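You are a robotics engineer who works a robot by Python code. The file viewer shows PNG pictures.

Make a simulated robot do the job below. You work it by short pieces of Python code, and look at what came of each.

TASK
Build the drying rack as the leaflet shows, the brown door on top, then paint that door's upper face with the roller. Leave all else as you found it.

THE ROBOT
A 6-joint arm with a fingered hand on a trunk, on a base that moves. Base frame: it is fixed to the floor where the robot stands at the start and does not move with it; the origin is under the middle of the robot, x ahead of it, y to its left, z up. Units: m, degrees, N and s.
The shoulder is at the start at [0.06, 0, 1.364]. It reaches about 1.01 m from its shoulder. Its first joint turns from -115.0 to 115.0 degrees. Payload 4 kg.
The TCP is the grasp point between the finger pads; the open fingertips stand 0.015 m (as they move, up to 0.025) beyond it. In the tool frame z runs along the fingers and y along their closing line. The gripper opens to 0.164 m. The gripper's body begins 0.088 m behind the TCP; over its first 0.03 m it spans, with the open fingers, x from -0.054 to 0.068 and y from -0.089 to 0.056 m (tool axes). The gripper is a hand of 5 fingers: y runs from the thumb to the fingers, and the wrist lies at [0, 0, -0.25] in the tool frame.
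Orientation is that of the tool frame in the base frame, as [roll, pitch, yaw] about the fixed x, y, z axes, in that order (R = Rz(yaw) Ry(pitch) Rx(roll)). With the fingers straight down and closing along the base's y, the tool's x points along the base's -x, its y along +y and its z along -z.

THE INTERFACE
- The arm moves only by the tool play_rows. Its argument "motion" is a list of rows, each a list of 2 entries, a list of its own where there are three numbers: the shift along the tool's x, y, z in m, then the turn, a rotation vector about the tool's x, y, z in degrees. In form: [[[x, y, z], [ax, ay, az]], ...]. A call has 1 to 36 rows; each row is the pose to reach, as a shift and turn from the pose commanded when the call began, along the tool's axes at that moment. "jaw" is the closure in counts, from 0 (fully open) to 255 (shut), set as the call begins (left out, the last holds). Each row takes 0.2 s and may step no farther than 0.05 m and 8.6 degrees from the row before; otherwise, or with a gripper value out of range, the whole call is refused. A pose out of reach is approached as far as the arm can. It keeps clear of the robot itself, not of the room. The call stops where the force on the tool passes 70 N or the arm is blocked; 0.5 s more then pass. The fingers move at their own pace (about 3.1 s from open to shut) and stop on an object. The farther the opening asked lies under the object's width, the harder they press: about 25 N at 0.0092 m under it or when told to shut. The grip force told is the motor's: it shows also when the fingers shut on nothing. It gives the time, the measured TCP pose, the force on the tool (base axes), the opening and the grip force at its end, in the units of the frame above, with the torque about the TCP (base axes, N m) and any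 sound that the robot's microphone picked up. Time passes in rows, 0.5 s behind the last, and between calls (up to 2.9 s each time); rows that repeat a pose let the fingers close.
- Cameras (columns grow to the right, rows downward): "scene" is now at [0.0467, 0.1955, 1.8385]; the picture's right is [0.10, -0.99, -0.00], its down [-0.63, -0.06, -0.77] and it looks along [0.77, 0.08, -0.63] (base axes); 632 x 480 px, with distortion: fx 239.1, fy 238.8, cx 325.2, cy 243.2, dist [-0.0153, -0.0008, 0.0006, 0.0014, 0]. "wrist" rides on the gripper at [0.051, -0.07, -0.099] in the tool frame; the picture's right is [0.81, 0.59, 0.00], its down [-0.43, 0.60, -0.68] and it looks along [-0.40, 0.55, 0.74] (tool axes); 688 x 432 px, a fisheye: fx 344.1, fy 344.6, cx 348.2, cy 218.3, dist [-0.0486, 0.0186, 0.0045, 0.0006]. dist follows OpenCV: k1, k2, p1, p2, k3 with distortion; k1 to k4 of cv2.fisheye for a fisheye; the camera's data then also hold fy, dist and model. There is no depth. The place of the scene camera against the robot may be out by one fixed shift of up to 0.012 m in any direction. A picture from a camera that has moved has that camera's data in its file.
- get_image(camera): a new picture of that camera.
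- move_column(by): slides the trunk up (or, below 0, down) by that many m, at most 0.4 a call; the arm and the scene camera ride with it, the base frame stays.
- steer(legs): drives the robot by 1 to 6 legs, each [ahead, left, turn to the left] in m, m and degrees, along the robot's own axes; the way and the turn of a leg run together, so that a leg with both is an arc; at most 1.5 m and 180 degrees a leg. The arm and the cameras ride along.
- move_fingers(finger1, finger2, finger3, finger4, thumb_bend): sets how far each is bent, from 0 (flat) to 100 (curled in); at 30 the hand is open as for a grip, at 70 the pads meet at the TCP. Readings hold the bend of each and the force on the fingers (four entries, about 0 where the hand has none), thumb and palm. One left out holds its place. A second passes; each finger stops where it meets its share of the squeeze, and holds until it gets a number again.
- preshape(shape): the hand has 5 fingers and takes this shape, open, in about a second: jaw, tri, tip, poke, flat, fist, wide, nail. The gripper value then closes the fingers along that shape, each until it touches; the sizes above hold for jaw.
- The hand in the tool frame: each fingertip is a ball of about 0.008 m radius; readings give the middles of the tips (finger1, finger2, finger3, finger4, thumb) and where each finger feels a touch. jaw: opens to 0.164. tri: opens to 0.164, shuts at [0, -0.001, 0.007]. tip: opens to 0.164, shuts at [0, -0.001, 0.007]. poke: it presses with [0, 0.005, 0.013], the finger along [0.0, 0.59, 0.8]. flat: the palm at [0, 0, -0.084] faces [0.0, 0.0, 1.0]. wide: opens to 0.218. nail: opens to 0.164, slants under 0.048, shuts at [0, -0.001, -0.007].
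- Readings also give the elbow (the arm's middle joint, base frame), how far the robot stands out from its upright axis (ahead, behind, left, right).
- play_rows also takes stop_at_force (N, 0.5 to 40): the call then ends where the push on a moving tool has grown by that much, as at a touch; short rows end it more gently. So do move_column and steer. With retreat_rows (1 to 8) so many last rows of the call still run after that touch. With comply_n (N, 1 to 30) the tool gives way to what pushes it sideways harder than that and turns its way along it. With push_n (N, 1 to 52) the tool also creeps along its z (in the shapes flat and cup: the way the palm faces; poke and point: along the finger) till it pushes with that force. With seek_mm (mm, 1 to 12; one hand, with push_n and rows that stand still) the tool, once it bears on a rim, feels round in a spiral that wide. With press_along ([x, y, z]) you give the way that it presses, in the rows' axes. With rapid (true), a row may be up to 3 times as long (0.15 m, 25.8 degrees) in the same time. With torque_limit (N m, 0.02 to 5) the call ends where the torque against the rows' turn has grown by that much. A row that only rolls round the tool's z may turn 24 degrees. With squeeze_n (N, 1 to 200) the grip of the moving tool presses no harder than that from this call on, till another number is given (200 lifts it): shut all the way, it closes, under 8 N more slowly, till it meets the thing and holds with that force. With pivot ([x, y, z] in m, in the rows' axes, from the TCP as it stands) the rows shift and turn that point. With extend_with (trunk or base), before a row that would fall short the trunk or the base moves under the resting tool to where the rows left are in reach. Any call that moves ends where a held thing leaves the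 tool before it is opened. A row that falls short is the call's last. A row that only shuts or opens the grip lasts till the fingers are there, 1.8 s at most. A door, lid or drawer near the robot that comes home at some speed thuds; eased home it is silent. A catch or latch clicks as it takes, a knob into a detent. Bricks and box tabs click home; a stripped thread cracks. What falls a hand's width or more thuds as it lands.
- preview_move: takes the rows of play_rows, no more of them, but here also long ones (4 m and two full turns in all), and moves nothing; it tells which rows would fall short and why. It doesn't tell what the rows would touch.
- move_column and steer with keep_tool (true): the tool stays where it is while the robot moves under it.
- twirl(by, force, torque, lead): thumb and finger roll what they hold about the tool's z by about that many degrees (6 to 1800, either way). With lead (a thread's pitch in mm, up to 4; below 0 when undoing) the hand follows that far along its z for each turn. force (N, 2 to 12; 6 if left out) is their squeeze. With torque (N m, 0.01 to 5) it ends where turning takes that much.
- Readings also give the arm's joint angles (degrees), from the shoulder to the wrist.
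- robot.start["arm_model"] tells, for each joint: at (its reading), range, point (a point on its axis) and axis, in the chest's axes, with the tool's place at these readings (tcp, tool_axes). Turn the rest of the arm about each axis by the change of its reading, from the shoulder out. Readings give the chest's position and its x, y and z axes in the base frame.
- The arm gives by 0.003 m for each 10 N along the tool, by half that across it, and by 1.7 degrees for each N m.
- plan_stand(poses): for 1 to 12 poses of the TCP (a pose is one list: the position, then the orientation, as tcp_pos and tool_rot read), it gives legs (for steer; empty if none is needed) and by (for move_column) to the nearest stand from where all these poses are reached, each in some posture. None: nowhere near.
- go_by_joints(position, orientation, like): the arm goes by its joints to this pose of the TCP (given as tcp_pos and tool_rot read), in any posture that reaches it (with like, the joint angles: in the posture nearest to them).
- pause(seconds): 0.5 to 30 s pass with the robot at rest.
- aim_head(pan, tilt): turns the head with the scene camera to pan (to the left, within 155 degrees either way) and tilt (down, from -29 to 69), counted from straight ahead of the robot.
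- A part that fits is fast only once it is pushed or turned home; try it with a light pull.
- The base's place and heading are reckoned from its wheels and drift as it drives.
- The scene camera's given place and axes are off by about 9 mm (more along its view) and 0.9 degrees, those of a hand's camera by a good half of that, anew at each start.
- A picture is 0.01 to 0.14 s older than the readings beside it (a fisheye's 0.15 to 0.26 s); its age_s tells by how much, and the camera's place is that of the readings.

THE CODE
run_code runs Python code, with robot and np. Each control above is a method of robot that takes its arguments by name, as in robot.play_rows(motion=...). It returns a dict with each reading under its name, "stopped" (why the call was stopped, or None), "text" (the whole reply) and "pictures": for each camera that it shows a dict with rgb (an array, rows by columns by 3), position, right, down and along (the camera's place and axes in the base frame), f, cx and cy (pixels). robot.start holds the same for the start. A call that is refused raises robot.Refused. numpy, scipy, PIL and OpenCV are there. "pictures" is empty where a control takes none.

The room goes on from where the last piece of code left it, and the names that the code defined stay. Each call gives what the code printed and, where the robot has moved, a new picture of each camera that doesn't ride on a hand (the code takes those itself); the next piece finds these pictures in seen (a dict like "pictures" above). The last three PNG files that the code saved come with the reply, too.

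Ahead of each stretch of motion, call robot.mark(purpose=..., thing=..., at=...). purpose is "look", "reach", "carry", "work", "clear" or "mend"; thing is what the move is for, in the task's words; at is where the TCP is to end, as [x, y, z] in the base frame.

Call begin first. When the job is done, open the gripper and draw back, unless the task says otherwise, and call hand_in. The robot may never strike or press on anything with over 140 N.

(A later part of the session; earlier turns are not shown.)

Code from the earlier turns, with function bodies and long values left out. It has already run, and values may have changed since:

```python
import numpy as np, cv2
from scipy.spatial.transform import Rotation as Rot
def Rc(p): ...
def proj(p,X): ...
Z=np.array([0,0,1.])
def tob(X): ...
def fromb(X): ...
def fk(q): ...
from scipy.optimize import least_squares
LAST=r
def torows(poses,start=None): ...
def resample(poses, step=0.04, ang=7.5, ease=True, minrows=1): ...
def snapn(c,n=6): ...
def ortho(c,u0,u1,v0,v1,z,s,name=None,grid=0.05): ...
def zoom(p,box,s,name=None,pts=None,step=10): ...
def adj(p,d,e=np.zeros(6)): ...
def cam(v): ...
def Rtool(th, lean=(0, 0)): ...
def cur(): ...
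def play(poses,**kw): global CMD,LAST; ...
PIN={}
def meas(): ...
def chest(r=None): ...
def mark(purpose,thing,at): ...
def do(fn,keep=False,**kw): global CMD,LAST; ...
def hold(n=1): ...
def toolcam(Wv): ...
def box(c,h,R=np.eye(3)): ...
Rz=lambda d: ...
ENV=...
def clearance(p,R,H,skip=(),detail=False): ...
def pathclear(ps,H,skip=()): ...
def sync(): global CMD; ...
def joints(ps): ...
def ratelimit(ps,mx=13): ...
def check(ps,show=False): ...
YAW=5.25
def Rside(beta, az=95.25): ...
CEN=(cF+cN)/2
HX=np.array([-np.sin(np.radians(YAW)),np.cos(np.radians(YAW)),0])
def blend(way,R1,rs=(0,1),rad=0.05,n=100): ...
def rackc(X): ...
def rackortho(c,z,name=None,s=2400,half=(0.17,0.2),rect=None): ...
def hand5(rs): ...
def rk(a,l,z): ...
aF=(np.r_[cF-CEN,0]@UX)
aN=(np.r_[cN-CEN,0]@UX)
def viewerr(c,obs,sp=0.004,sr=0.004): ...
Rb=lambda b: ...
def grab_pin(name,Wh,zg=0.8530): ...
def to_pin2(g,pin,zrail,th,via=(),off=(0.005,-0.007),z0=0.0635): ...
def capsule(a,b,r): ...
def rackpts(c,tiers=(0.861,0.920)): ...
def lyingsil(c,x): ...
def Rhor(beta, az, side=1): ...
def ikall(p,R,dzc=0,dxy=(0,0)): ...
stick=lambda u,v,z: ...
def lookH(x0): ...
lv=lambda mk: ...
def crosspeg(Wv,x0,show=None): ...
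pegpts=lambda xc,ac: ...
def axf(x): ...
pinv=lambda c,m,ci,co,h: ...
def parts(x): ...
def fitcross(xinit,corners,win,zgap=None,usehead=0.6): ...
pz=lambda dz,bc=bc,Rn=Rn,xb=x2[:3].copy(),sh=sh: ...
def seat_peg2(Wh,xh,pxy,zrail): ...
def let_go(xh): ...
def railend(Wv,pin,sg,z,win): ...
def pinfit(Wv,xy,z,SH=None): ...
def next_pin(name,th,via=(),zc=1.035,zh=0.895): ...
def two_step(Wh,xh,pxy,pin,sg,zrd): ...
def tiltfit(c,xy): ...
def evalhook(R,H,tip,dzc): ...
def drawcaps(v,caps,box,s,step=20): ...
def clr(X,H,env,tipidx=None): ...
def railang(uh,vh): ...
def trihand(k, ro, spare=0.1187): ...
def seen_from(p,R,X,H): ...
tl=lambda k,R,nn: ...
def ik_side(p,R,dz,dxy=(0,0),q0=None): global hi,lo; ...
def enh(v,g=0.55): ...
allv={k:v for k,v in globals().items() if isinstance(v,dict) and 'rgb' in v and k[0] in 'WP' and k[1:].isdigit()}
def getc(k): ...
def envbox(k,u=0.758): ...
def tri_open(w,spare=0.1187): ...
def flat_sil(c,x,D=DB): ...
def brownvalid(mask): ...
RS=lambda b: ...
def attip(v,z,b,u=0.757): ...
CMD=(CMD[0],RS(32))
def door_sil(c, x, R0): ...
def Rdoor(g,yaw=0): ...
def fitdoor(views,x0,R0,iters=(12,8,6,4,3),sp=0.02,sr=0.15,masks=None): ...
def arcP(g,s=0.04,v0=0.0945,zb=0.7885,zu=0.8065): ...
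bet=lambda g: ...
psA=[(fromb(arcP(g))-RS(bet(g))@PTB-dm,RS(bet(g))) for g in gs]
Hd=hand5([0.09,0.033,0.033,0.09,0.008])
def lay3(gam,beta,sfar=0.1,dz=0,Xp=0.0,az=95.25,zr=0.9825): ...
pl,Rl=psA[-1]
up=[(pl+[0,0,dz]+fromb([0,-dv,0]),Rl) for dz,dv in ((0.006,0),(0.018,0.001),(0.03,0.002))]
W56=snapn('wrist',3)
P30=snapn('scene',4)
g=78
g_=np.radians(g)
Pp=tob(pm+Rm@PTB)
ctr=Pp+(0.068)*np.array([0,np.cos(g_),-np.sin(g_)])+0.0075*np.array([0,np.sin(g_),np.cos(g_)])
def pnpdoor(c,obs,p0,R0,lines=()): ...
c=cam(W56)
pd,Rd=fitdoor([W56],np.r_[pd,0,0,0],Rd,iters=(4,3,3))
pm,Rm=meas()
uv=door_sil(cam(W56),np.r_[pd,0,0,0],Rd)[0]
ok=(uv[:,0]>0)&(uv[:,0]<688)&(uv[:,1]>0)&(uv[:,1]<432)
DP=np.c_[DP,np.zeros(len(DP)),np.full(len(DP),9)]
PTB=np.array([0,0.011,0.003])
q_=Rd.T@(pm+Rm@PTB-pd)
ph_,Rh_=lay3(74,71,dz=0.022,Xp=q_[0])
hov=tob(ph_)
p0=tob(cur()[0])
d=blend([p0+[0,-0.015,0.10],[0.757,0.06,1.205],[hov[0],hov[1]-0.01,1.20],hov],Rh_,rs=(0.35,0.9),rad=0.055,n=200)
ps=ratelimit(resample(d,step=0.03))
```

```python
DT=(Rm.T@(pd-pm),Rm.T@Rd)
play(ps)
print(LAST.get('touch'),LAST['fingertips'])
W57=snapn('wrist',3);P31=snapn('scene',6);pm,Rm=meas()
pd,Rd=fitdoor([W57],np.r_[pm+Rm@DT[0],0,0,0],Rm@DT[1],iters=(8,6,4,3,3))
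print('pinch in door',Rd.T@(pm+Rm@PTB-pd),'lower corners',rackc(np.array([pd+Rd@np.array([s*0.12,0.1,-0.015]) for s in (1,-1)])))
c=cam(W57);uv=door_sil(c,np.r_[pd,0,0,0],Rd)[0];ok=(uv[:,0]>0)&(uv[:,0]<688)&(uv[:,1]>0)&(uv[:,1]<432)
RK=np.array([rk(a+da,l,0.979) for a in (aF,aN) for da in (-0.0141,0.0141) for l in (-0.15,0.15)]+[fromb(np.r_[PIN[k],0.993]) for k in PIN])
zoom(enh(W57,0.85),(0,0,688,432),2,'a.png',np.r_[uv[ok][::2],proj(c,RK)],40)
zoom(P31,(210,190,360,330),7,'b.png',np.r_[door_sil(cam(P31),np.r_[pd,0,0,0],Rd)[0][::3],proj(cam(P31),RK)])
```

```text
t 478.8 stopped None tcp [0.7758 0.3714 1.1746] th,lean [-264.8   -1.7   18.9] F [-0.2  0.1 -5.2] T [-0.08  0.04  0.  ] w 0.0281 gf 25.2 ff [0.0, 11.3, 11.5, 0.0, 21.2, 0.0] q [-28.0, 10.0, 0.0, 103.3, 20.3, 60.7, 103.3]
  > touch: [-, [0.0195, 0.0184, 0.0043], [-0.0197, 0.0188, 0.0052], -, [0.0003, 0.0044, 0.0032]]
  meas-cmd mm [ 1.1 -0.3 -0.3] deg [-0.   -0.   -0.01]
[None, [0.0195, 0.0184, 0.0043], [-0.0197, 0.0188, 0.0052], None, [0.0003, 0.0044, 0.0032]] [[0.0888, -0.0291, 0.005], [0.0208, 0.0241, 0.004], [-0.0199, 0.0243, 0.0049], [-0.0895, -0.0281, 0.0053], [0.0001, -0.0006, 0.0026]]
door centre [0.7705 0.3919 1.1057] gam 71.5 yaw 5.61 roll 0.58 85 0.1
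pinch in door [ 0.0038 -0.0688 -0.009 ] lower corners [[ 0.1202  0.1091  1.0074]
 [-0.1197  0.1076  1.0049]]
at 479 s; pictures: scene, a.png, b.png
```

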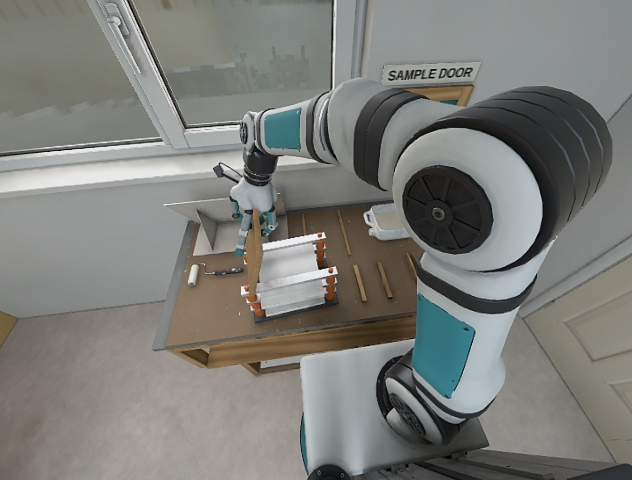

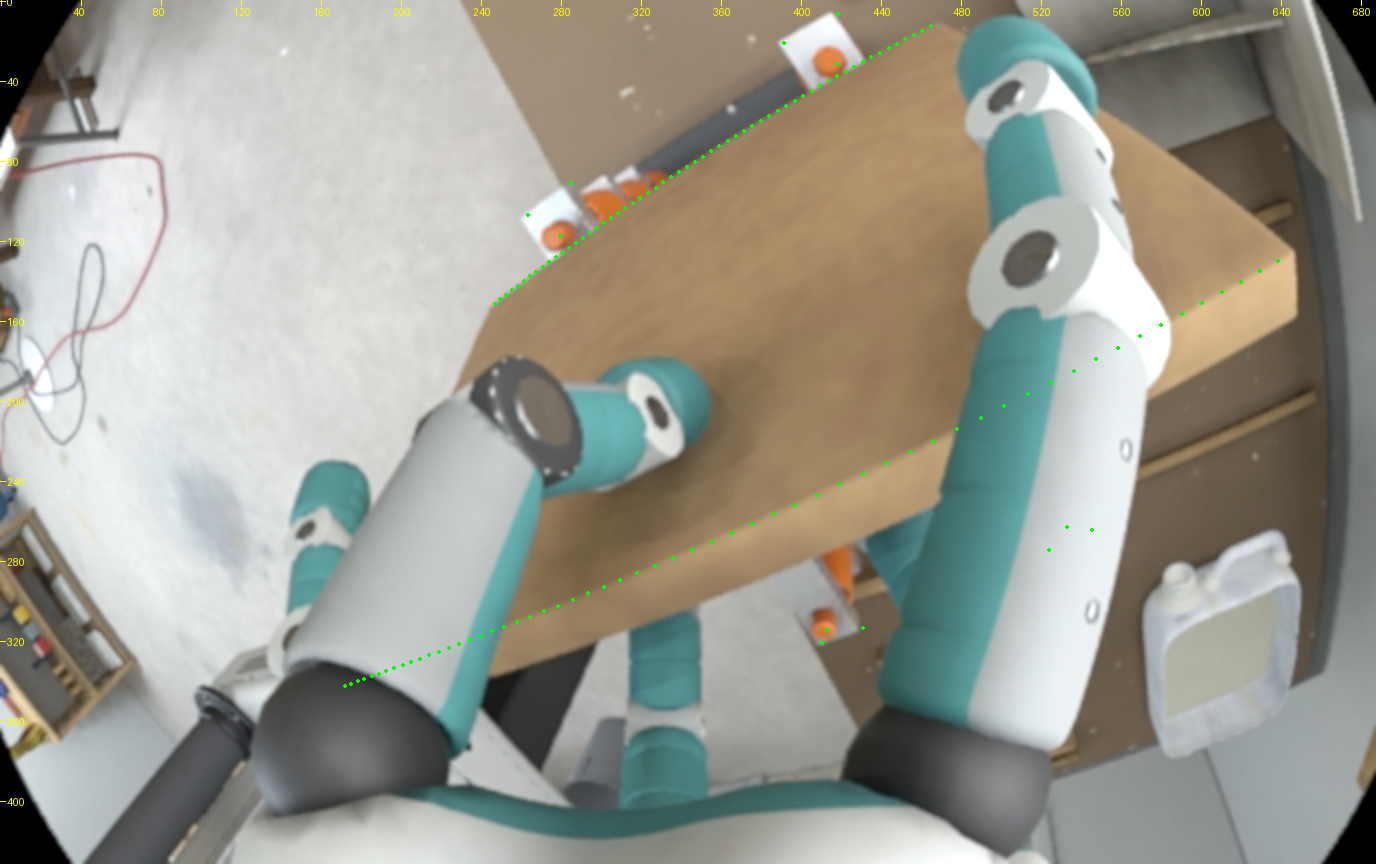

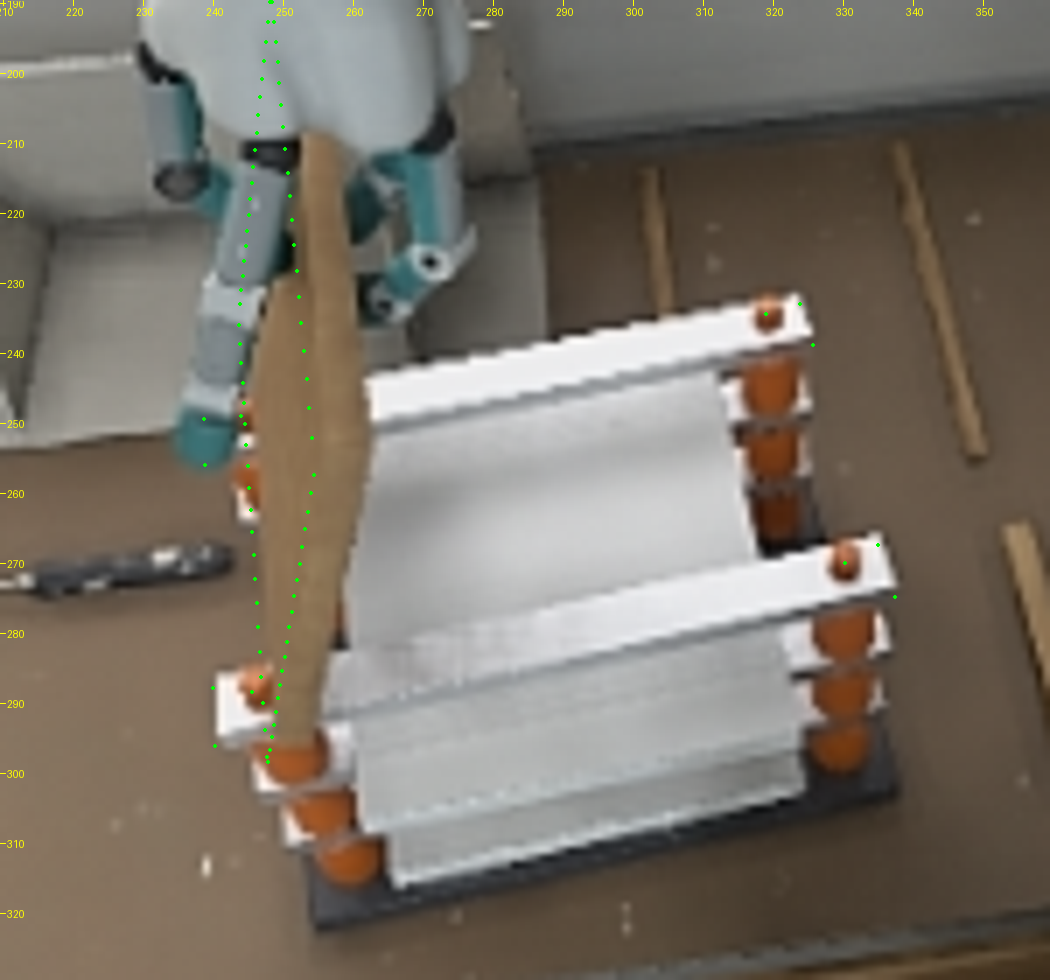

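```python
obs=[(rk(aF-.0141,.1502,.979),(388.5,21)),(rk(aF+.0141,.1502,.979),(416.5,6)),(rk(aN-.0141,.1502,.979),(260.3,110)),(rk(aN+.0141,.1502,.979),(282,93)),(rk(aN+.0141,-.1502,.979),(428.5,316.5)),(rk(aN-.0141,-.1502,.979),(409,323)),(fromb(np.r_[PIN['pFL'],0.995]),(414,30.5)),(fromb(np.r_[PIN['pNL'],0.995]),(277.5,118.5)),(fromb(np.r_[PIN['pNR'],0.995]),(411,314.5))]
cw=cam(W57);e=viewerr(cw,obs);cw2=adj(cw,np.zeros(6),e);cw2['_adj']=True
pd2,Rd2=fitdoor([cw2],np.r_[pd,0,0,0],Rd,iters=(6,4,3,3))
print('lower corners',rackc(np.array([pd2+Rd2@np.array([s*0.12,0.1,-0.015]) for s in (1,-1)])))
tc=toolcam(W57);Rt=Rc(cw2)@Rc(tc).T;pt=cw2['position']-Rt@tc['position']
print('true-cmd',rackc(pt)-rackc(CMD[0]),np.degrees(tob(Rot.from_matrix(Rt@CMD[1].T).as_rotvec())))
print('pinch in door',Rd2.T@(pt+Rt@PTB-pd2))
```

```text
err [ 2.2584 -0.5966 -1.7362] [ 0.0275 -0.0345 -0.0677] [ 0.2  0.6 -1.1  0.5  0.6 -1.9 -0.1 -0.9  1.  -1.7 -0.  -0.7  1.   1.1 -1.5  0.6  0.2  2.4]
door centre [0.7728 0.3915 1.104 ] gam 71.5 yaw 5.54 roll 0.62 85 0.1
lower corners [[ 0.1226  0.1084  1.0058]
 [-0.1174  0.1071  1.0032]]
true-cmd [ 0.0017  0.0008 -0.003 ] [ 0.126  -0.0615 -0.0369]
pinch in door [ 0.0022 -0.0673 -0.0076]
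at 479 s; pictures: none, as the robot has not moved
```

```python
LP=0.1675
b3=lambda g:np.interp(g,[0,15,35,71.5],[27,33,43,71])
L3=lambda g,dz=0,sf=0.1005,xp=0.0005,az=95.0:lay3(g,b3(g),sf,dz,xp,az,0.982)
ps=[L3(71.5,0.017,0.102),L3(71.5,0.008),L3(71.3,0.002)]+[L3(g) for g in (69.5,66,61.5,56.5,51.5,46.5,41.5,36.5,31.5,26.5,21.5,17,13,10.5,9.5)]
assert check(ps)<1;pathclear(ps+[L3(0)],hand5([0.093,0.032,0.032,0.093,0.008]));print(ik_side(*L3(0),0))
mark('work','brown door',tob(L3(0)[0]))
play(ps)
print(LAST.get('touch'),LAST['fingertips'])
W58=snapn('wrist',3);P32=snapn('scene',6);pm,Rm=meas()
g=9.5;g_=np.radians(g);ctr=np.r_[CEN,0.981]+HX*0.1+0.1*(-np.cos(g_)*HX+np.sin(g_)*Z)+0.015*(np.sin(g_)*HX+np.cos(g_)*Z)
pd,Rd=fitdoor([W58],np.r_[fromb(ctr),0,0,0],Rdoor(g,5.25),iters=(16,12,8,6,4,3,3))
print('pinch in door',Rd.T@(pm+Rm@PTB-pd),'lower corners',rackc(np.array([pd+Rd@np.array([s*0.12,0.1,-0.015]) for s in (1,-1)])))
c=cam(W58);uv=door_sil(c,np.r_[pd,0,0,0],Rd)[0];ok=(uv[:,0]>0)&(uv[:,0]<688)&(uv[:,1]>0)&(uv[:,1]<432)
zoom(enh(W58,0.85),(0,0,688,432),2,'a.png',np.r_[uv[ok][::2],proj(c,RK)],40)
zoom(P32,(210,190,360,330),7,'b.png',np.r_[door_sil(cam(P32),np.r_[pd,0,0,0],Rd)[0][::3],proj(cam(P32),RK)])
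```

```text
rows 18 ik err 0.0 q min [-28.  10.   0. 103.  20.  56.  34.] max [  4.  30.   0. 119.  65.  69. 103.] max step 7.0
clearance 18 [('railF3', 0.0126, 1), ('railN3', 0.0131, 2), ('t3FR', 0.0135, 1), ('t3NR', 0.0143, 2)]
[18, 38, 113, 57, 77, 27]
t 482.9 stopped None tcp [0.7849 0.2428 1.0293] th,lean [-265.    -5.3   59.1] F [-0.5  0.8 -1.8] T [ 0.27 -0.    0.02] w 0.0283 gf 24.2 ff [0.1, 13.9, 13.2, 0.0, 25.3, 0.1] q [4.2, 30.0, 0.0, 118.5, 65.4, 68.9, 33.6]
  > touch: [-, [0.0199, 0.0227, 0.0044], [-0.02, 0.0223, 0.0042], -, [0.0004, 0.0067, 0.0019]]
  meas-cmd mm [-0.6  1.3  1.3] deg [0.09 0.11 0.04]
[None, [0.0199, 0.0227, 0.0044], [-0.02, 0.0223, 0.0042], None, [0.0004, 0.0067, 0.0019]] [[0.0888, -0.0291, 0.005], [0.0202, 0.0268, 0.006], [-0.0196, 0.0278, 0.0059], [-0.0895, -0.0281, 0.0053], [0.0004, 0.0028, -0.0005]]
door centre [0.7784 0.3044 1.0101] gam 7.1 yaw 5.29 roll 0.23 86 0.08
pinch in door [ 0.0008 -0.0655  0.0001] lower corners [[ 0.1192  0.1004  0.9833]
 [-0.1208  0.1002  0.9824]]
at 483 s; pictures: scene, a.png, b.png
```

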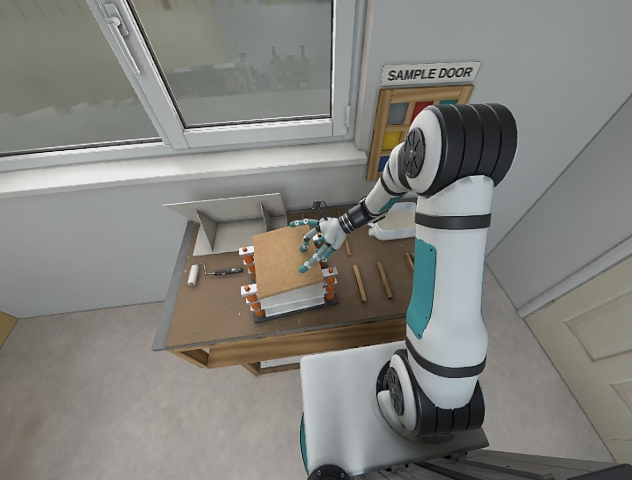

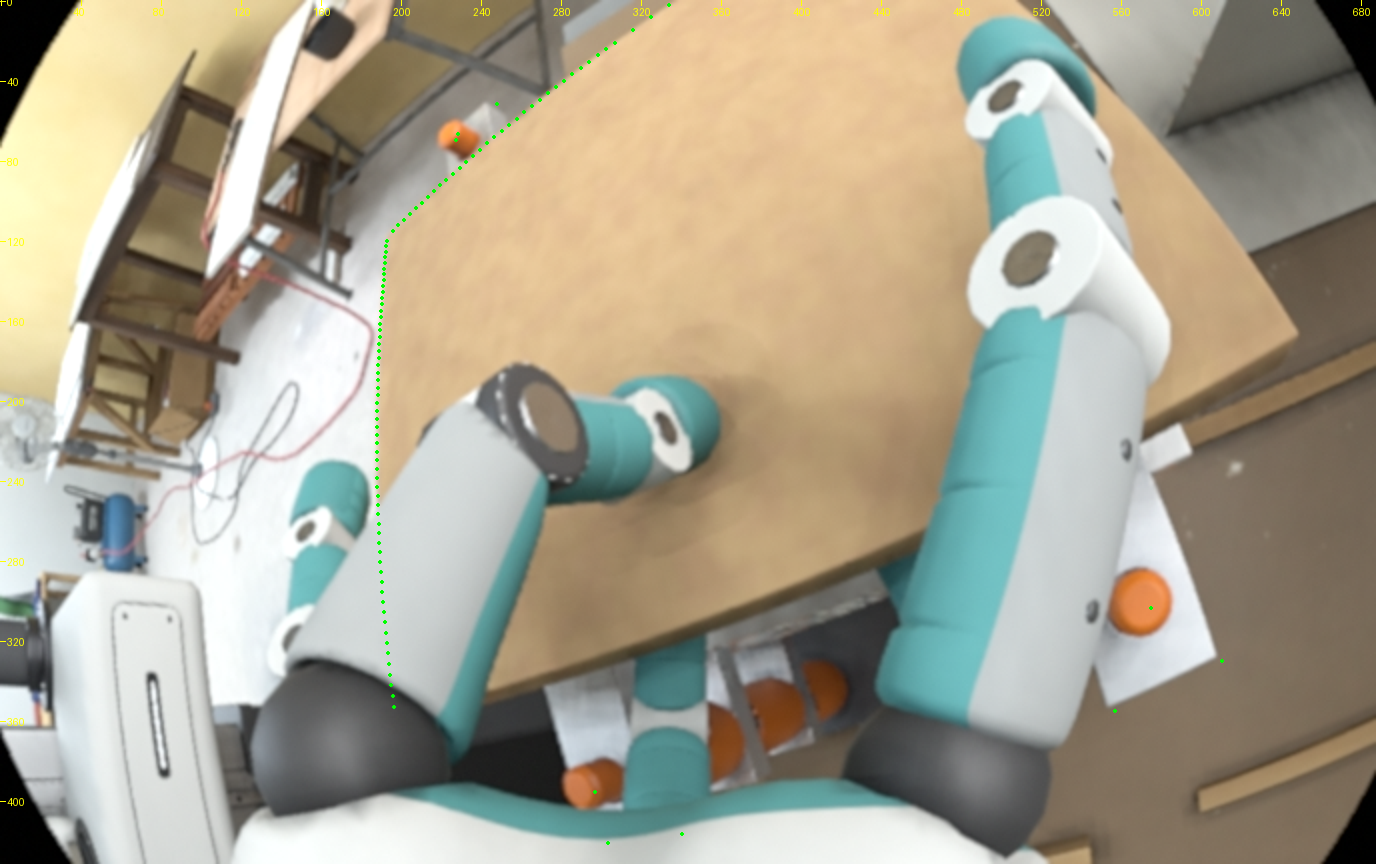

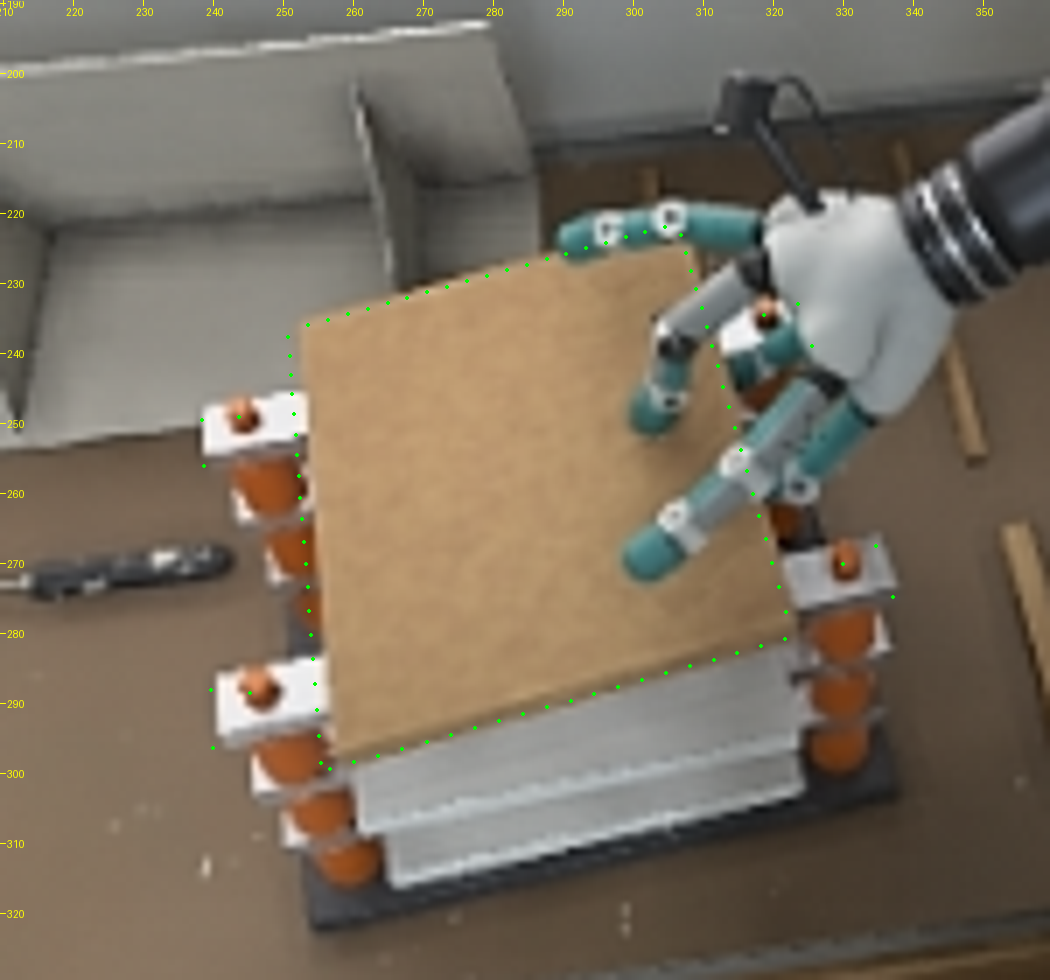

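```python
pc=CMD[0]+CMD[1]@PTB;ps=[]
for k,dz in ((0.22,0.0045),(0.45,0.009),(0.68,0.0135),(0.85,0.017),(1,0.0195),(1,0.0212),(1,0.0228),(1,0.0243)):
    R=Rside(30.8-3.3*k,95.0);ps.append((pc+fromb(HX*0.0003*k-[0,0,dz])-R@PTB,R))
check(ps);Rl=ps[-1][1]
play(ps,stop_at_force=4)
print(LAST.get('touch'),LAST['fingertips'])
W59=snapn('wrist',3);P33=snapn('scene',6);pm,Rm=meas()
pd,Rd=fitdoor([W59],np.r_[fromb(np.r_[CEN,0.997]),0,0,0],Rdoor(0,5.25),iters=(12,8,6,4,3,3))
print('corners',rackc(np.array([pd+Rd@np.array([s*0.12,t*0.1,-0.015]) for s in (1,-1) for t in (1,-1)])))
rackortho(cam(P33),0.994,'a.png')
```

```text
rows 8 ik err 0.0 q min [  4.  30.   0. 117.  65.  69.  29.] max [  5.  36.   0. 118.  68.  71.  33.] max step 1.0
t 485.2 stopped stopped in row 8: the force on the tool changed by as much as was asked; the commanded pose now lies on the row's line, as far along as the tool got tcp [0.7851 0.2407 1.0081] th,lean [-265.    -5.6   62.6] F [ 0.1 -0.6 -0.6] T [0.45 0.03 0.02] w 0.0276 gf 25.3 ff [0.0, 15.8, 15.6, 0.0, 31.3, 0.1] q [5.2, 34.8, 0.0, 117.3, 67.7, 70.9, 29.2]
  > touch: [-, [0.019, 0.0229, 0.0025], [-0.0197, 0.0224, 0.0038], -, [-0.0005, 0.0058, 0.0027]]
  > stopped in row 8: the force on the tool changed by as much as was asked; the commanded pose now lies on the row's line, as far along as the tool got
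[None, [0.019, 0.0229, 0.0025], [-0.0197, 0.0224, 0.0038], None, [-0.0005, 0.0058, 0.0027]] [[0.0888, -0.0291, 0.005], [0.0203, 0.0268, 0.005], [-0.0196, 0.0278, 0.0059], [-0.0895, -0.0281, 0.0053], [0.0001, 0.0017, 0.0007]]
door centre [0.7779 0.303  0.9983] gam 0.4 yaw 5.26 roll 0.32 78 0.08
corners [[ 0.1186  0.1015  0.9833]
 [ 0.1187 -0.0985  0.9847]
 [-0.1214  0.1015  0.982 ]
 [-0.1213 -0.0985  0.9834]]
at 485 s; pictures: scene, a.png
```

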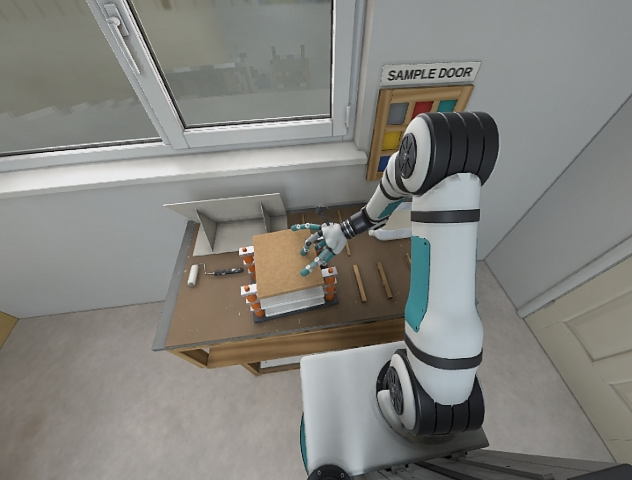

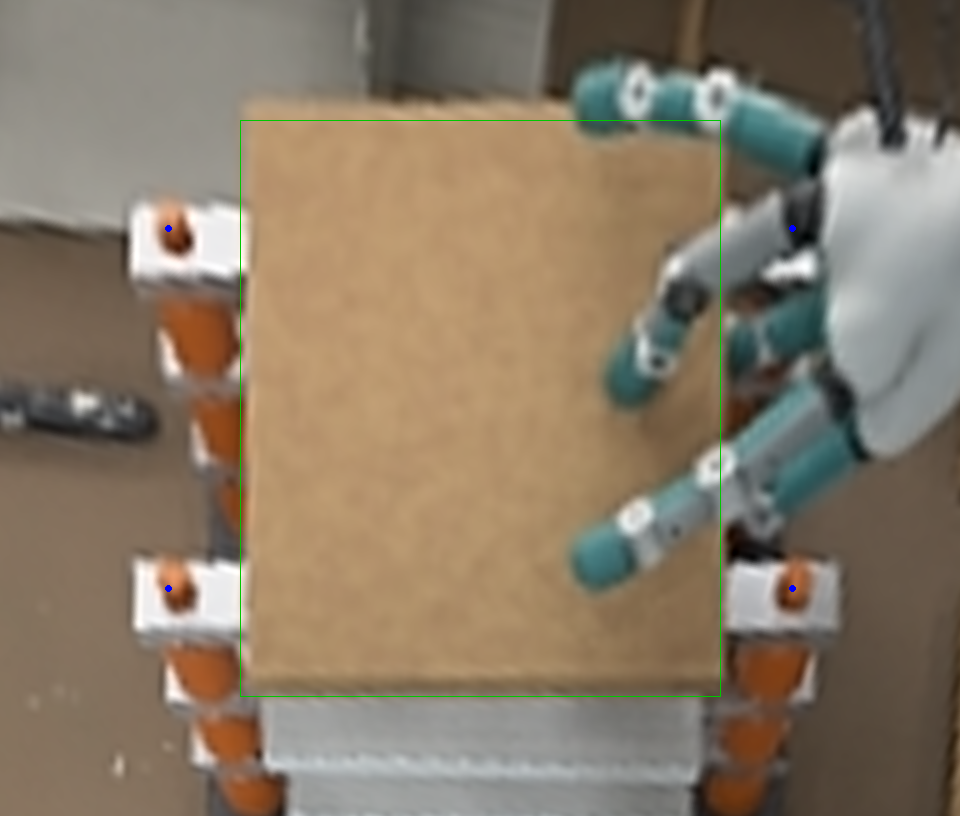

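```python
ENV['door3']=box(np.r_[CEN,0.9875],[0.12,0.1,0.0085],Rz(YAW))
for k,v in allv.items():
    if k[0]!='W':continue
    c=getc(k);uv=proj(c,fromb([[0.893,0.555,0.797],[0.895,0.697,0.80]]));ok=(np.hypot(uv[:,0]-348,uv[:,1]-218)<350)&(uv[:,1]>0)&(uv[:,1]<432)&(uv[:,0]>0)&(uv[:,0]<688)
    if ok.all(): print(k,tob(c['position']).round(2),uv.round(0).tolist())
ortho(enh(getc('W35'),0.75),0.82,0.98,0.47,0.74,0.80,5000,'a.png',grid=0.02)
zoom(enh(allv['W35'],0.75),(0,0,688,432),2,'b.png',step=40)
zoom(enh(W57,0.75),(560,255,660,390),8,'c.png')
```

```text
W0 [ 0.47 -0.17  1.07] [[249.0, 384.0], [271.0, 402.0]]
W1 [ 0.61 -0.03  1.07] [[403.0, 365.0], [430.0, 383.0]]
W2 [ 0.61 -0.03  1.07] [[402.0, 364.0], [429.0, 382.0]]
W3 [1.12 0.34 1.29] [[378.0, 233.0], [322.0, 277.0]]
W4 [0.69 0.46 1.1 ] [[538.0, 101.0], [634.0, 56.0]]
W35 [0.73 0.75 1.  ] [[274.0, 267.0], [412.0, 204.0]]
W36 [ 0.84 -0.42  0.97] [[532.0, 392.0], [536.0, 399.0]]
at 485 s; pictures: a.png, b.png, c.png
```

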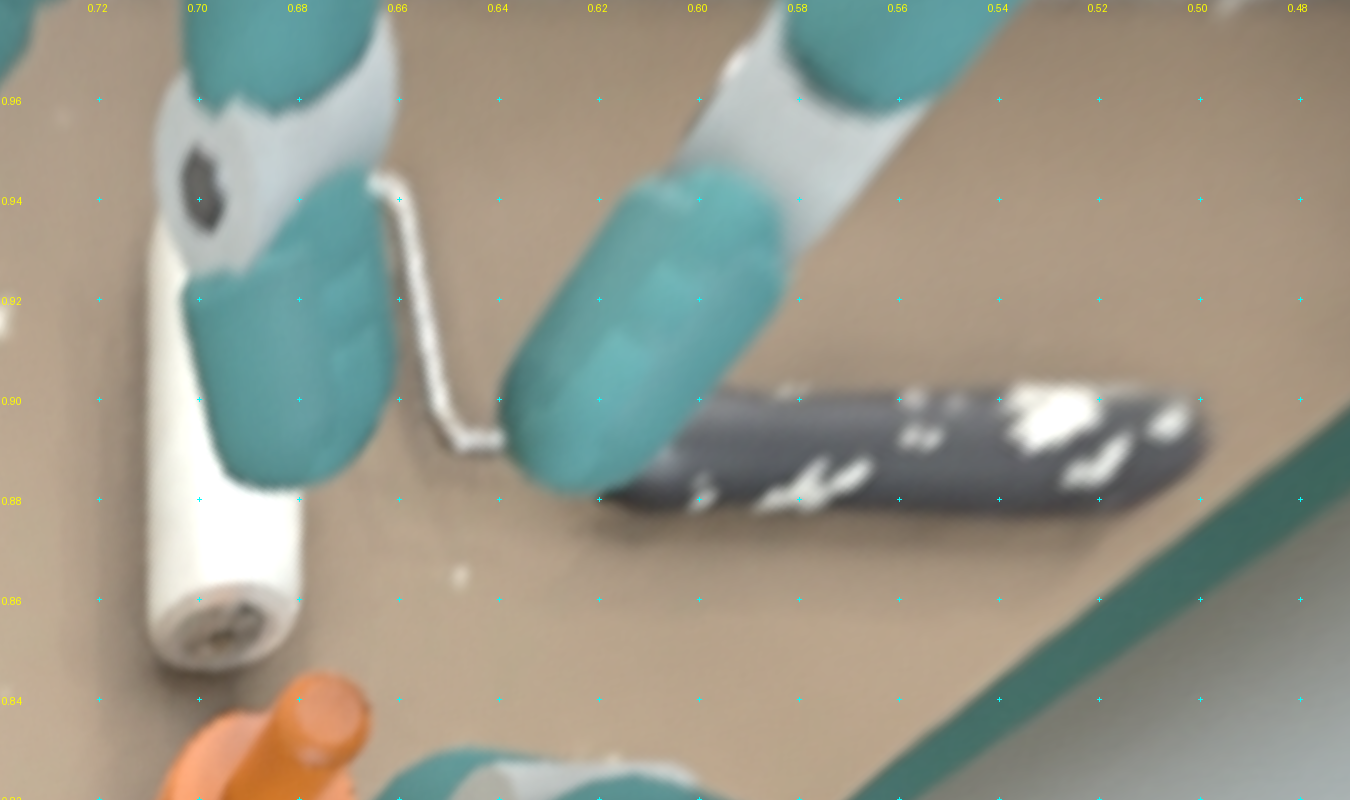

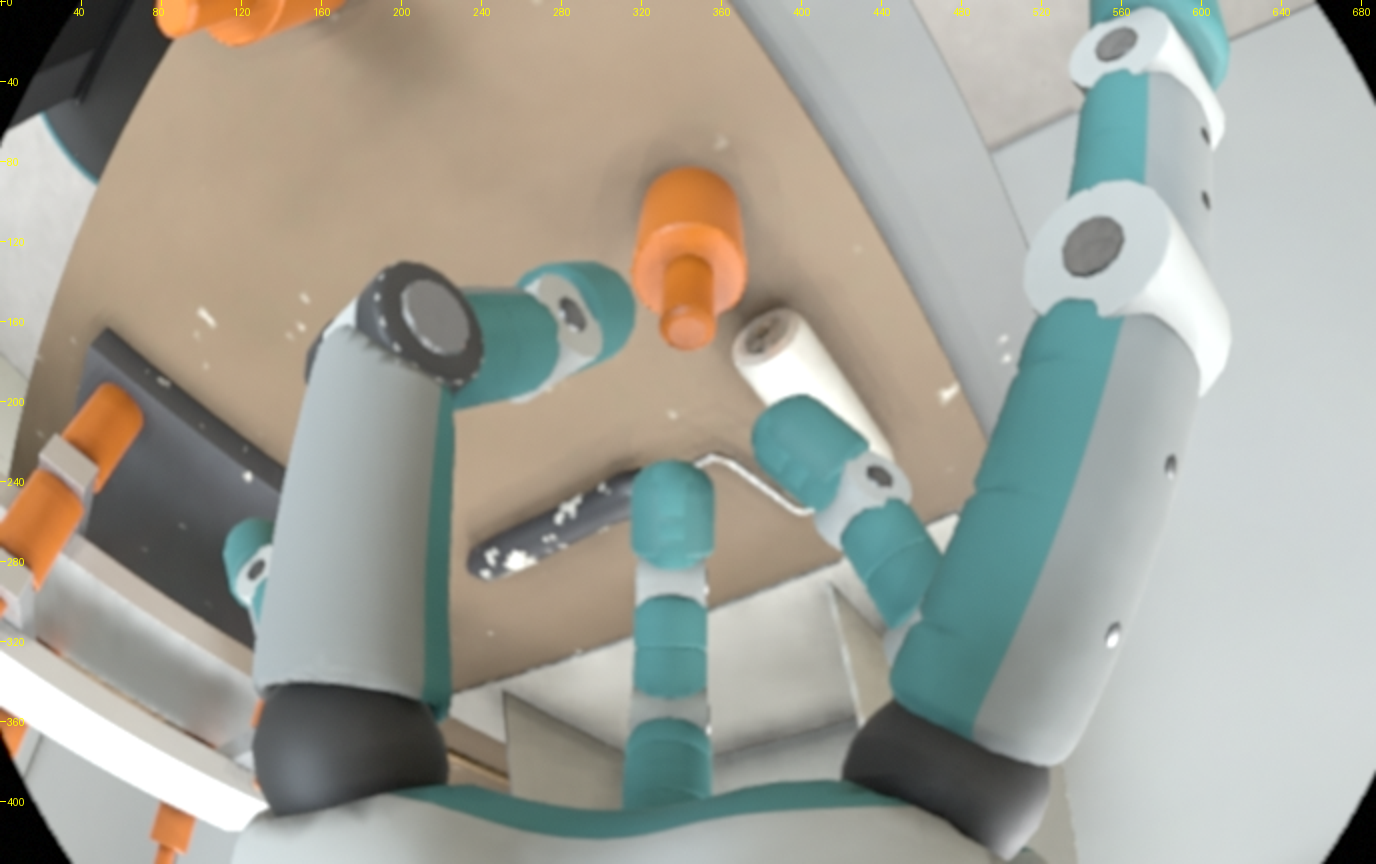

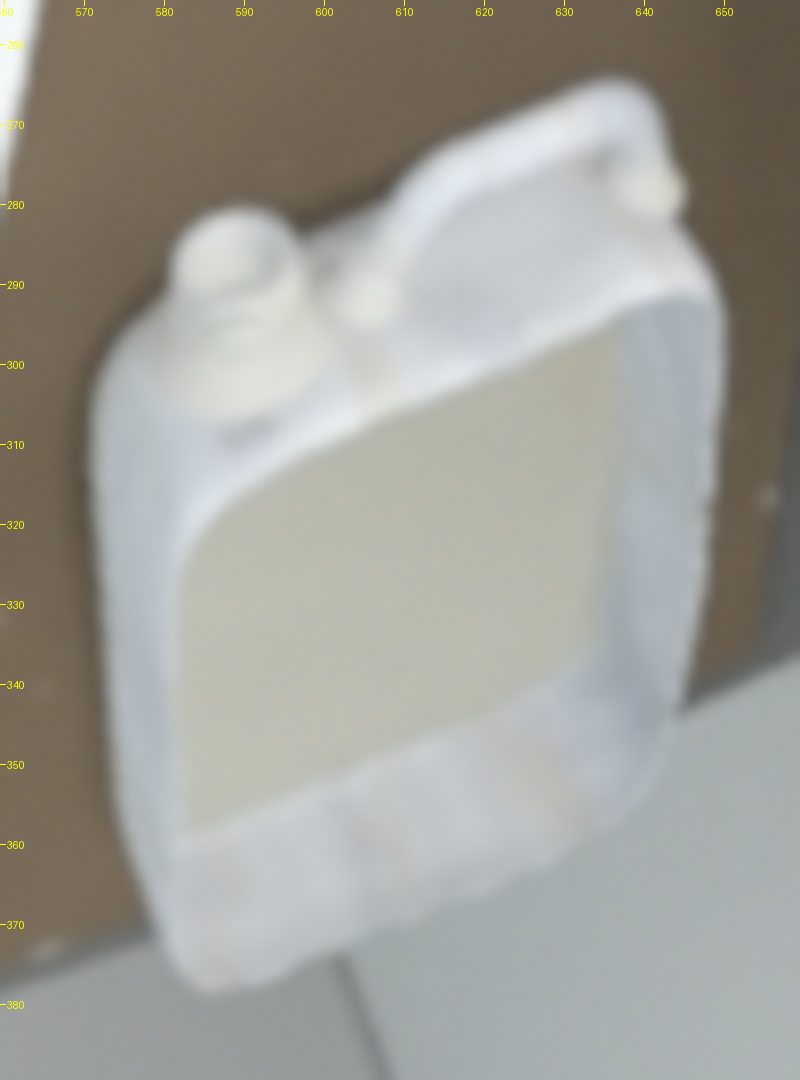

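```python
sync();CMD=(CMD[0],Rside(27.5,95.0));p0=tob(CMD[0]);R_=CMD[1]
Hw=tri_open(0.068)
w1=[(fromb(p0+[0,0,-0.002]-0.006*HX),Rside(28,95)),(fromb(p0+[0,0,-0.002]-0.022*HX),Rside(29,95)),(fromb(p0+[0,0,-0.002]-0.042*HX),Rside(31,95))]
_C=CMD;CMD=w1[-1]
d=blend([p0-0.064*HX+[0,0,0.006],p0-0.066*HX+[0,0,0.05],p0-0.045*HX+[0.005,0,0.095]],Rtool(-245,(-3,28)),rs=(0.1,1),rad=0.03)
w2=resample(d,step=0.022,ang=7,ease=False);CMD=_C
ps=w1+w2;check(ps)
for p,R in ps: print(tob(p).round(3),clearance(p,R,Hw,(),True)[:3])
Hj=hand5([0.09]*5);print('open jaw',clearance(*ps[-1],Hj,(),True))
HR=hand5([0.063]*5);GR=np.array([0.886,0.562,0.805])
for ln in ((0,0),(3,3),(4,0)):
    R=Rtool(-180,ln);print(ln,ik_side(fromb(GR),R,0),ik_side(fromb(GR),R,-0.05),clearance(fromb(GR),R,HR,('roller','bench'),True),clearance(fromb(GR+[0,0,0.15]),R,HR,('roller','bench'),True))
```

```text
sync [0.2 0.9 0.5]
rows 9 ik err 0.0 q min [ -2.  12.   0. 115.  33.  60.  29.] max [ 11.  35.   0. 117.  68.  71.  48.] max step 5.0
[0.786 0.236 1.007] [('door3', -0.0065, 2), ('railF3', 0.0098, 1), ('railN3', 0.0099, 2)]
[0.787 0.22  1.007] [('door3', -0.0048, 2), ('railF3', 0.0099, 1), ('railN3', 0.01, 2)]
[0.789 0.2   1.007] [('door3', 0.0063, 2), ('railN3', 0.0144, 2), ('railF3', 0.0144, 1)]
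[0.791 0.182 1.018] [('railF3', 0.0217, 1), ('railN3', 0.0238, 2), ('door3', 0.0246, 1)]
[0.791 0.177 1.037] [('door3', 0.0331, 1), ('railF3', 0.0345, 1), ('t3FR', 0.0359, 1)]
[0.792 0.178 1.053] [('door3', 0.0422, 1), ('t3FR', 0.0436, 1), ('railF3', 0.0483, 1)]
[0.792 0.182 1.068] [('door3', 0.0533, 1), ('t3FR', 0.0549, 1), ('railF3', 0.0631, 1)]
[0.793 0.188 1.084] [('door3', 0.067, 1), ('t3FR', 0.0697, 1), ('t3NR', 0.0788, 2)]
[0.794 0.197 1.104] [('door3', 0.083, 2), ('t3FR', 0.0895, 1), ('t3NR', 0.0978, 2)]
open jaw [('t3FR', 0.0721, 1), ('door3', 0.0814, 1), ('t3NR', 0.0835, 2), ('railN3', 0.0836, 2)]
(0, 0) [-37, 67, 66, 0, 48, 36] [-37, 61, 68, 0, 50, 36] [('railF1', 0.0265, 3), ('plate', 0.0267, 3), ('onpFL', 0.0358, 3), ('t2FL', 0.037, 3)] [('railF3', 0.0295, 3), ('t3FL', 0.0409, 3), ('railF2', 0.0441, 3), ('t2FL', 0.0558, 3)]
(3, 3) [-37, 64, 71, 1, 40, 35] [-37, 58, 74, 1, 44, 36] [('railF1', 0.0239, 3), ('plate', 0.0256, 3), ('onpFL', 0.0328, 3), ('t2FL', 0.0355, 3)] [('railF3', 0.0266, 3), ('t3FL', 0.0387, 3), ('railF2', 0.0425, 3), ('t2FL', 0.0552, 3)]
(4, 0) [-38, 65, 70, -4, 42, 40] [-38, 59, 73, -3, 45, 40] [('railF1', 0.0258, 3), ('plate', 0.0264, 3), ('onpFL', 0.0347, 3), ('t2FL', 0.0364, 3)] [('railF3', 0.0287, 3), ('t3FL', 0.0403, 3), ('railF2', 0.0435, 3), ('t2FL', 0.0557, 3)]
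at 485 s; pictures: scene
```

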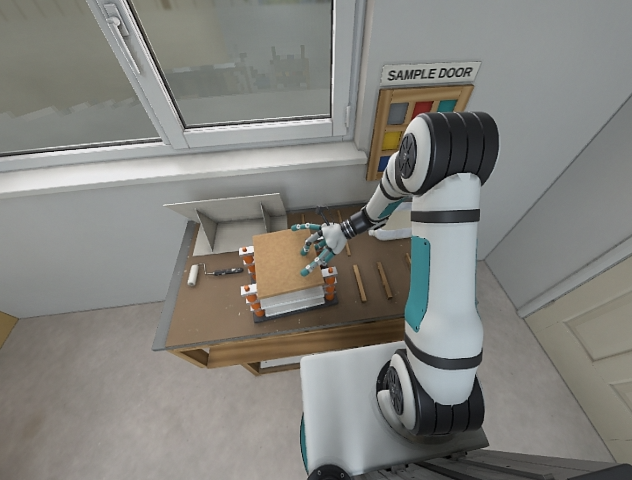

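```python
mark('clear','brown door',tob(ps[-1][0]))
play(hold(1),jaw=148)
print(LAST.get('touch'))
if max(LAST['finger forces'])<3:
    ps=[(fromb(p0+[0,0,-0.004]-0.001*HX),Rside(27.5,95))]+[(p+np.array([0,0,-0.002]),R) for p,R in w1]+w2
    play(ps)
    P34=snapn('scene',8);W60=snapn('wrist',3)
    rackortho(cam(P34),0.998,'a.png')
    pd,Rd=fitdoor([W60],np.r_[fromb(np.r_[CEN,0.997]),0,0,0],Rdoor(0,5.25),iters=(12,8,6,4,3,3));print(rackc(pd))
    zoom(W60,(0,0,688,432),2,'b.png',proj(cam(W60),RK),40)
```

```text
t 488.3 stopped None tcp [0.7858 0.2411 1.0078] th,lean [-264.9   -5.6   62.2] F [0.3 0.1 0. ] T [ 0.01 -0.01  0.  ] w 0.0693 gf 0.0 ff [0.0, 0.0, 0.1, 0.0, 0.0, 0.0] q [5.1, 34.7, 0.0, 117.5, 67.7, 70.7, 29.0]
  > mean force: [-0.19, -0.54, 0.29]
  meas-cmd mm [ 0.5 -0.6 -0.8] deg [0.   0.   0.14]
None
t 490.9 stopped None tcp [0.7955 0.1961 1.1028] th,lean [-245.1   -3.1   27.8] F [-0.1 -0.9 -0.3] T [ 0.    0.02 -0.01] w 0.0688 gf 0.1 ff [0.1, 0.0, 0.0, 0.1, 0.1, 0.1] q [-2.4, 11.6, 0.0, 114.8, 32.7, 60.3, 49.0]
  meas-cmd mm [ 1.1 -0.8 -0.8] deg [-0.22  0.11 -0.08]
door centre [0.7806 0.3016 0.9964] gam -0.1 yaw 5.11 roll -0.9 103 0.07
[ 0.0011 -0.0001  0.9964]
at 491 s; pictures: scene, a.png, b.png
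```

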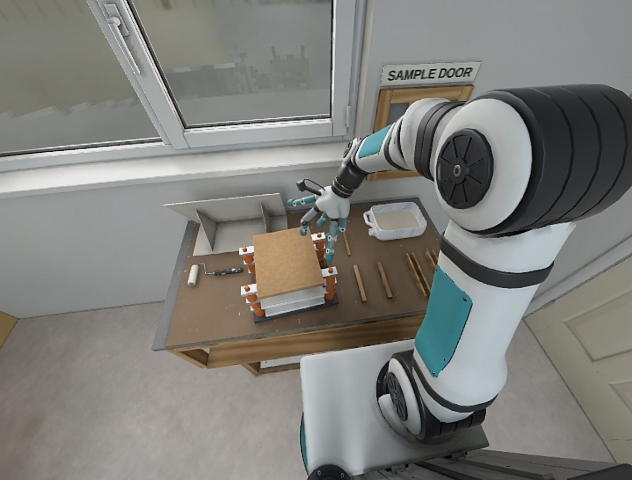

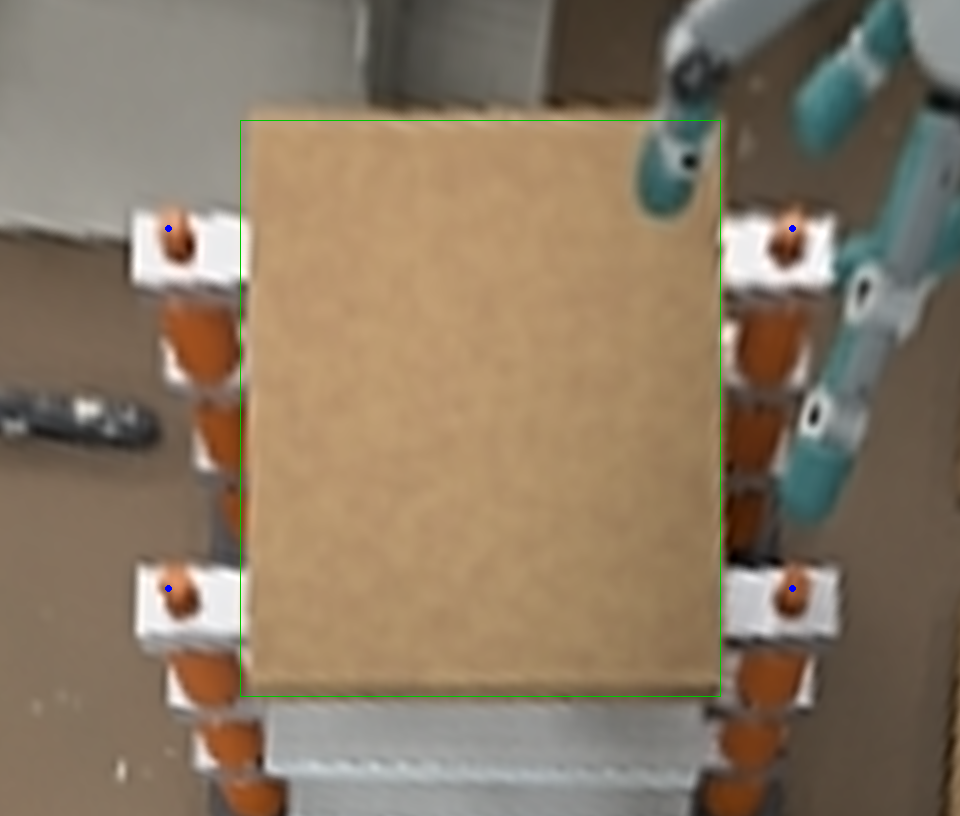

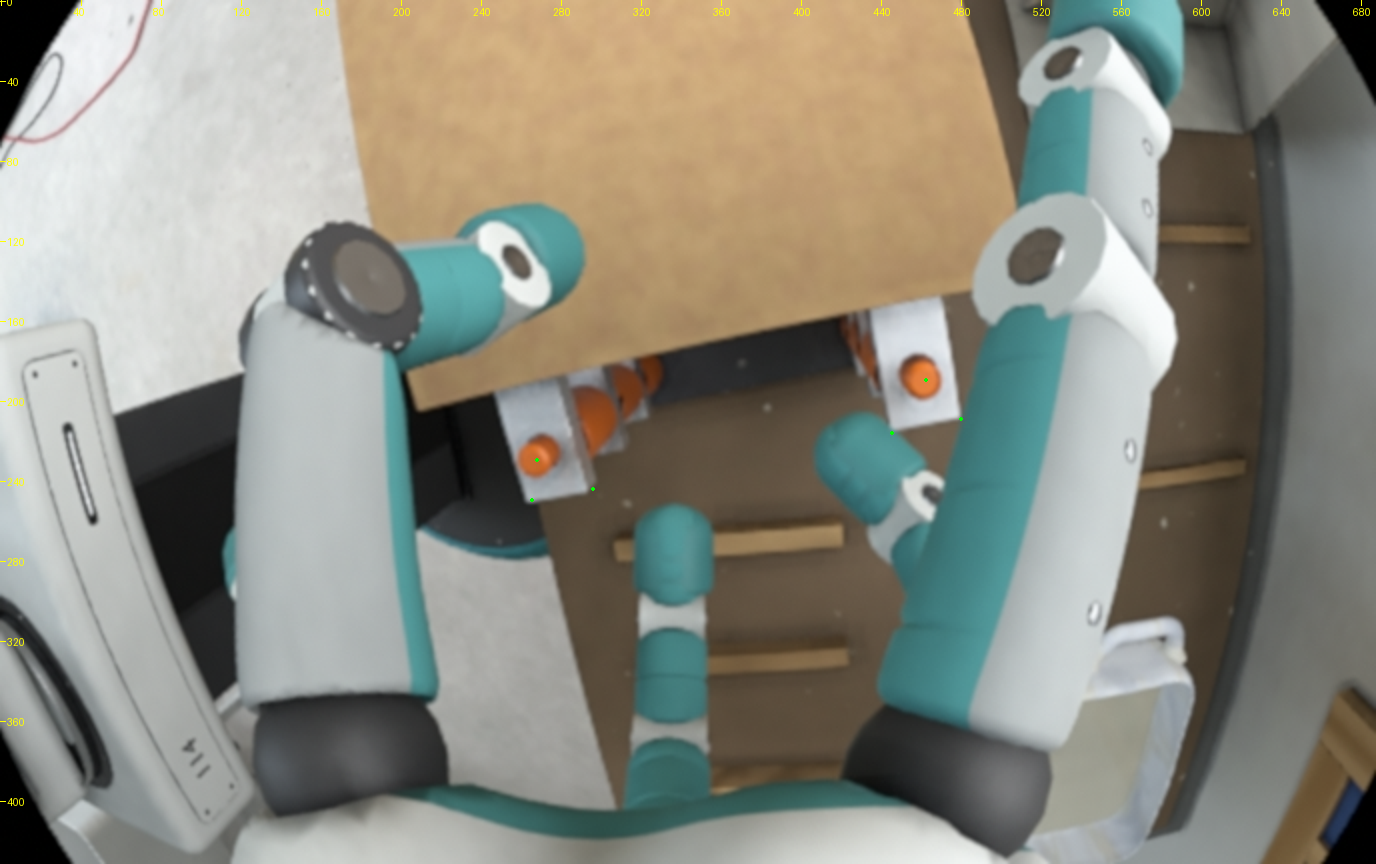

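```python
def armclear(ps,skip=(),r=0.058):
    Q,E=joints(ps);c,C=chest();best=(9,)
    for i,q in enumerate(Q):
        pts=[C@p+c for p in fk(q)[2]];el,wr=pts[3],pts[5]
        H=np.array([np.r_[wr+(el-wr)*t,r,9] for t in np.linspace(0,1,10)])
        o=clearance(np.zeros(3),np.eye(3),H,skip,True)[0]
        if o[1]<best[0]: best=(o[1],o[0],i)
    print('forearm clearance',best);return best[0]
RG=Rtool(-180,(0,0));hovR=np.array([0.887,0.565,0.865])
d=blend([(0.85,0.42,1.085),(0.885,0.585,1.06),hovR+[0,0.008,0.06],hovR],RG,rs=(0.0,0.6),rad=0.08,n=200)
ps=ratelimit(resample(d,step=0.042,ang=8));e=check(ps);c1=pathclear(ps,HR);pathclear(ps[:6],Hj);c2=armclear(ps+[(fromb(GR),RG)])
print([round(clearance(p,R,HR),3) for p,R in ps])
assert e<1 and c1>0.015 and c2>0.02
mark('reach','roller',GR)
do(robot.preshape,keep=True,shape='jaw')
play(ps,jaw=88)
print(LAST['fingertips'])
W61=snapn('wrist',4);P35=snapn('scene',6)
zoom(enh(W61,0.8),(0,0,688,432),2,'a.png',step=40)
ortho(enh(cam(W61),0.8),0.83,0.97,0.48,0.73,0.80,5400,'b.png',grid=0.02)
```

```text
rows 17 ik err 0.0 q min [-44.  12.   0.  37.   0.  59.  42.] max [ -2.  75.   0. 115.  33.  79.  50.] max step 12.0
clearance 16 [('railF2', 0.0297, 3), ('railF1', 0.0376, 3), ('t2FL', 0.039, 3), ('t3FL', 0.0399, 3)]
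clearance 2 [('door3', 0.0513, 2), ('t3FR', 0.0691, 2), ('railF3', 0.0724, 2), ('railN3', 0.0969, 3)]
forearm clearance (0.0575, 't3FL', 18)
[np.float64(0.072), np.float64(0.062), np.float64(0.062), np.float64(0.062), np.float64(0.062), np.float64(0.063), np.float64(0.063), np.float64(0.063), np.float64(0.064), np.float64(0.063), np.float64(0.067), np.float64(0.062), np.float64(0.051), np.float64(0.041), np.float64(0.036), np.float64(0.032), np.float64(0.03)]
t 491.8 stopped None tcp [0.7955 0.1961 1.1026] th,lean [-245.2   -3.1   28. ] F [-0.2  0.2  0.1] T [ 0.02  0.01 -0.01] w 0.1566 gf 0.1 ff [0.1, 0.1, 0.0, 0.0, 0.0, 0.1] q [-2.3, 11.7, 0.0, 114.8, 32.8, 60.3, 48.9]
t 496.3 stopped None tcp [0.8876 0.5665 0.8647] th,lean [-180.2   -0.1   -0.2] F [ 0.1 -0.3 -0.5] T [ 0.01 -0.02 -0.01] w 0.1082 gf 0.1 ff [0.0, 0.0, 0.0, 0.0, 0.0, 0.0] q [-43.4, 74.4, 0.0, 40.7, 0.0, 65.0, 43.0]
  meas-cmd mm [ 0.6  1.5 -0.3] deg [-0.2   0.1  -0.16]
[[0.0592, -0.0187, 0.0066], [0.0364, 0.0502, 0.0066], [-0.0365, 0.0502, 0.0066], [-0.0591, -0.0192, 0.0074], [-0.0001, -0.0617, 0.007]]
at 496 s; pictures: scene, a.png, b.png
```

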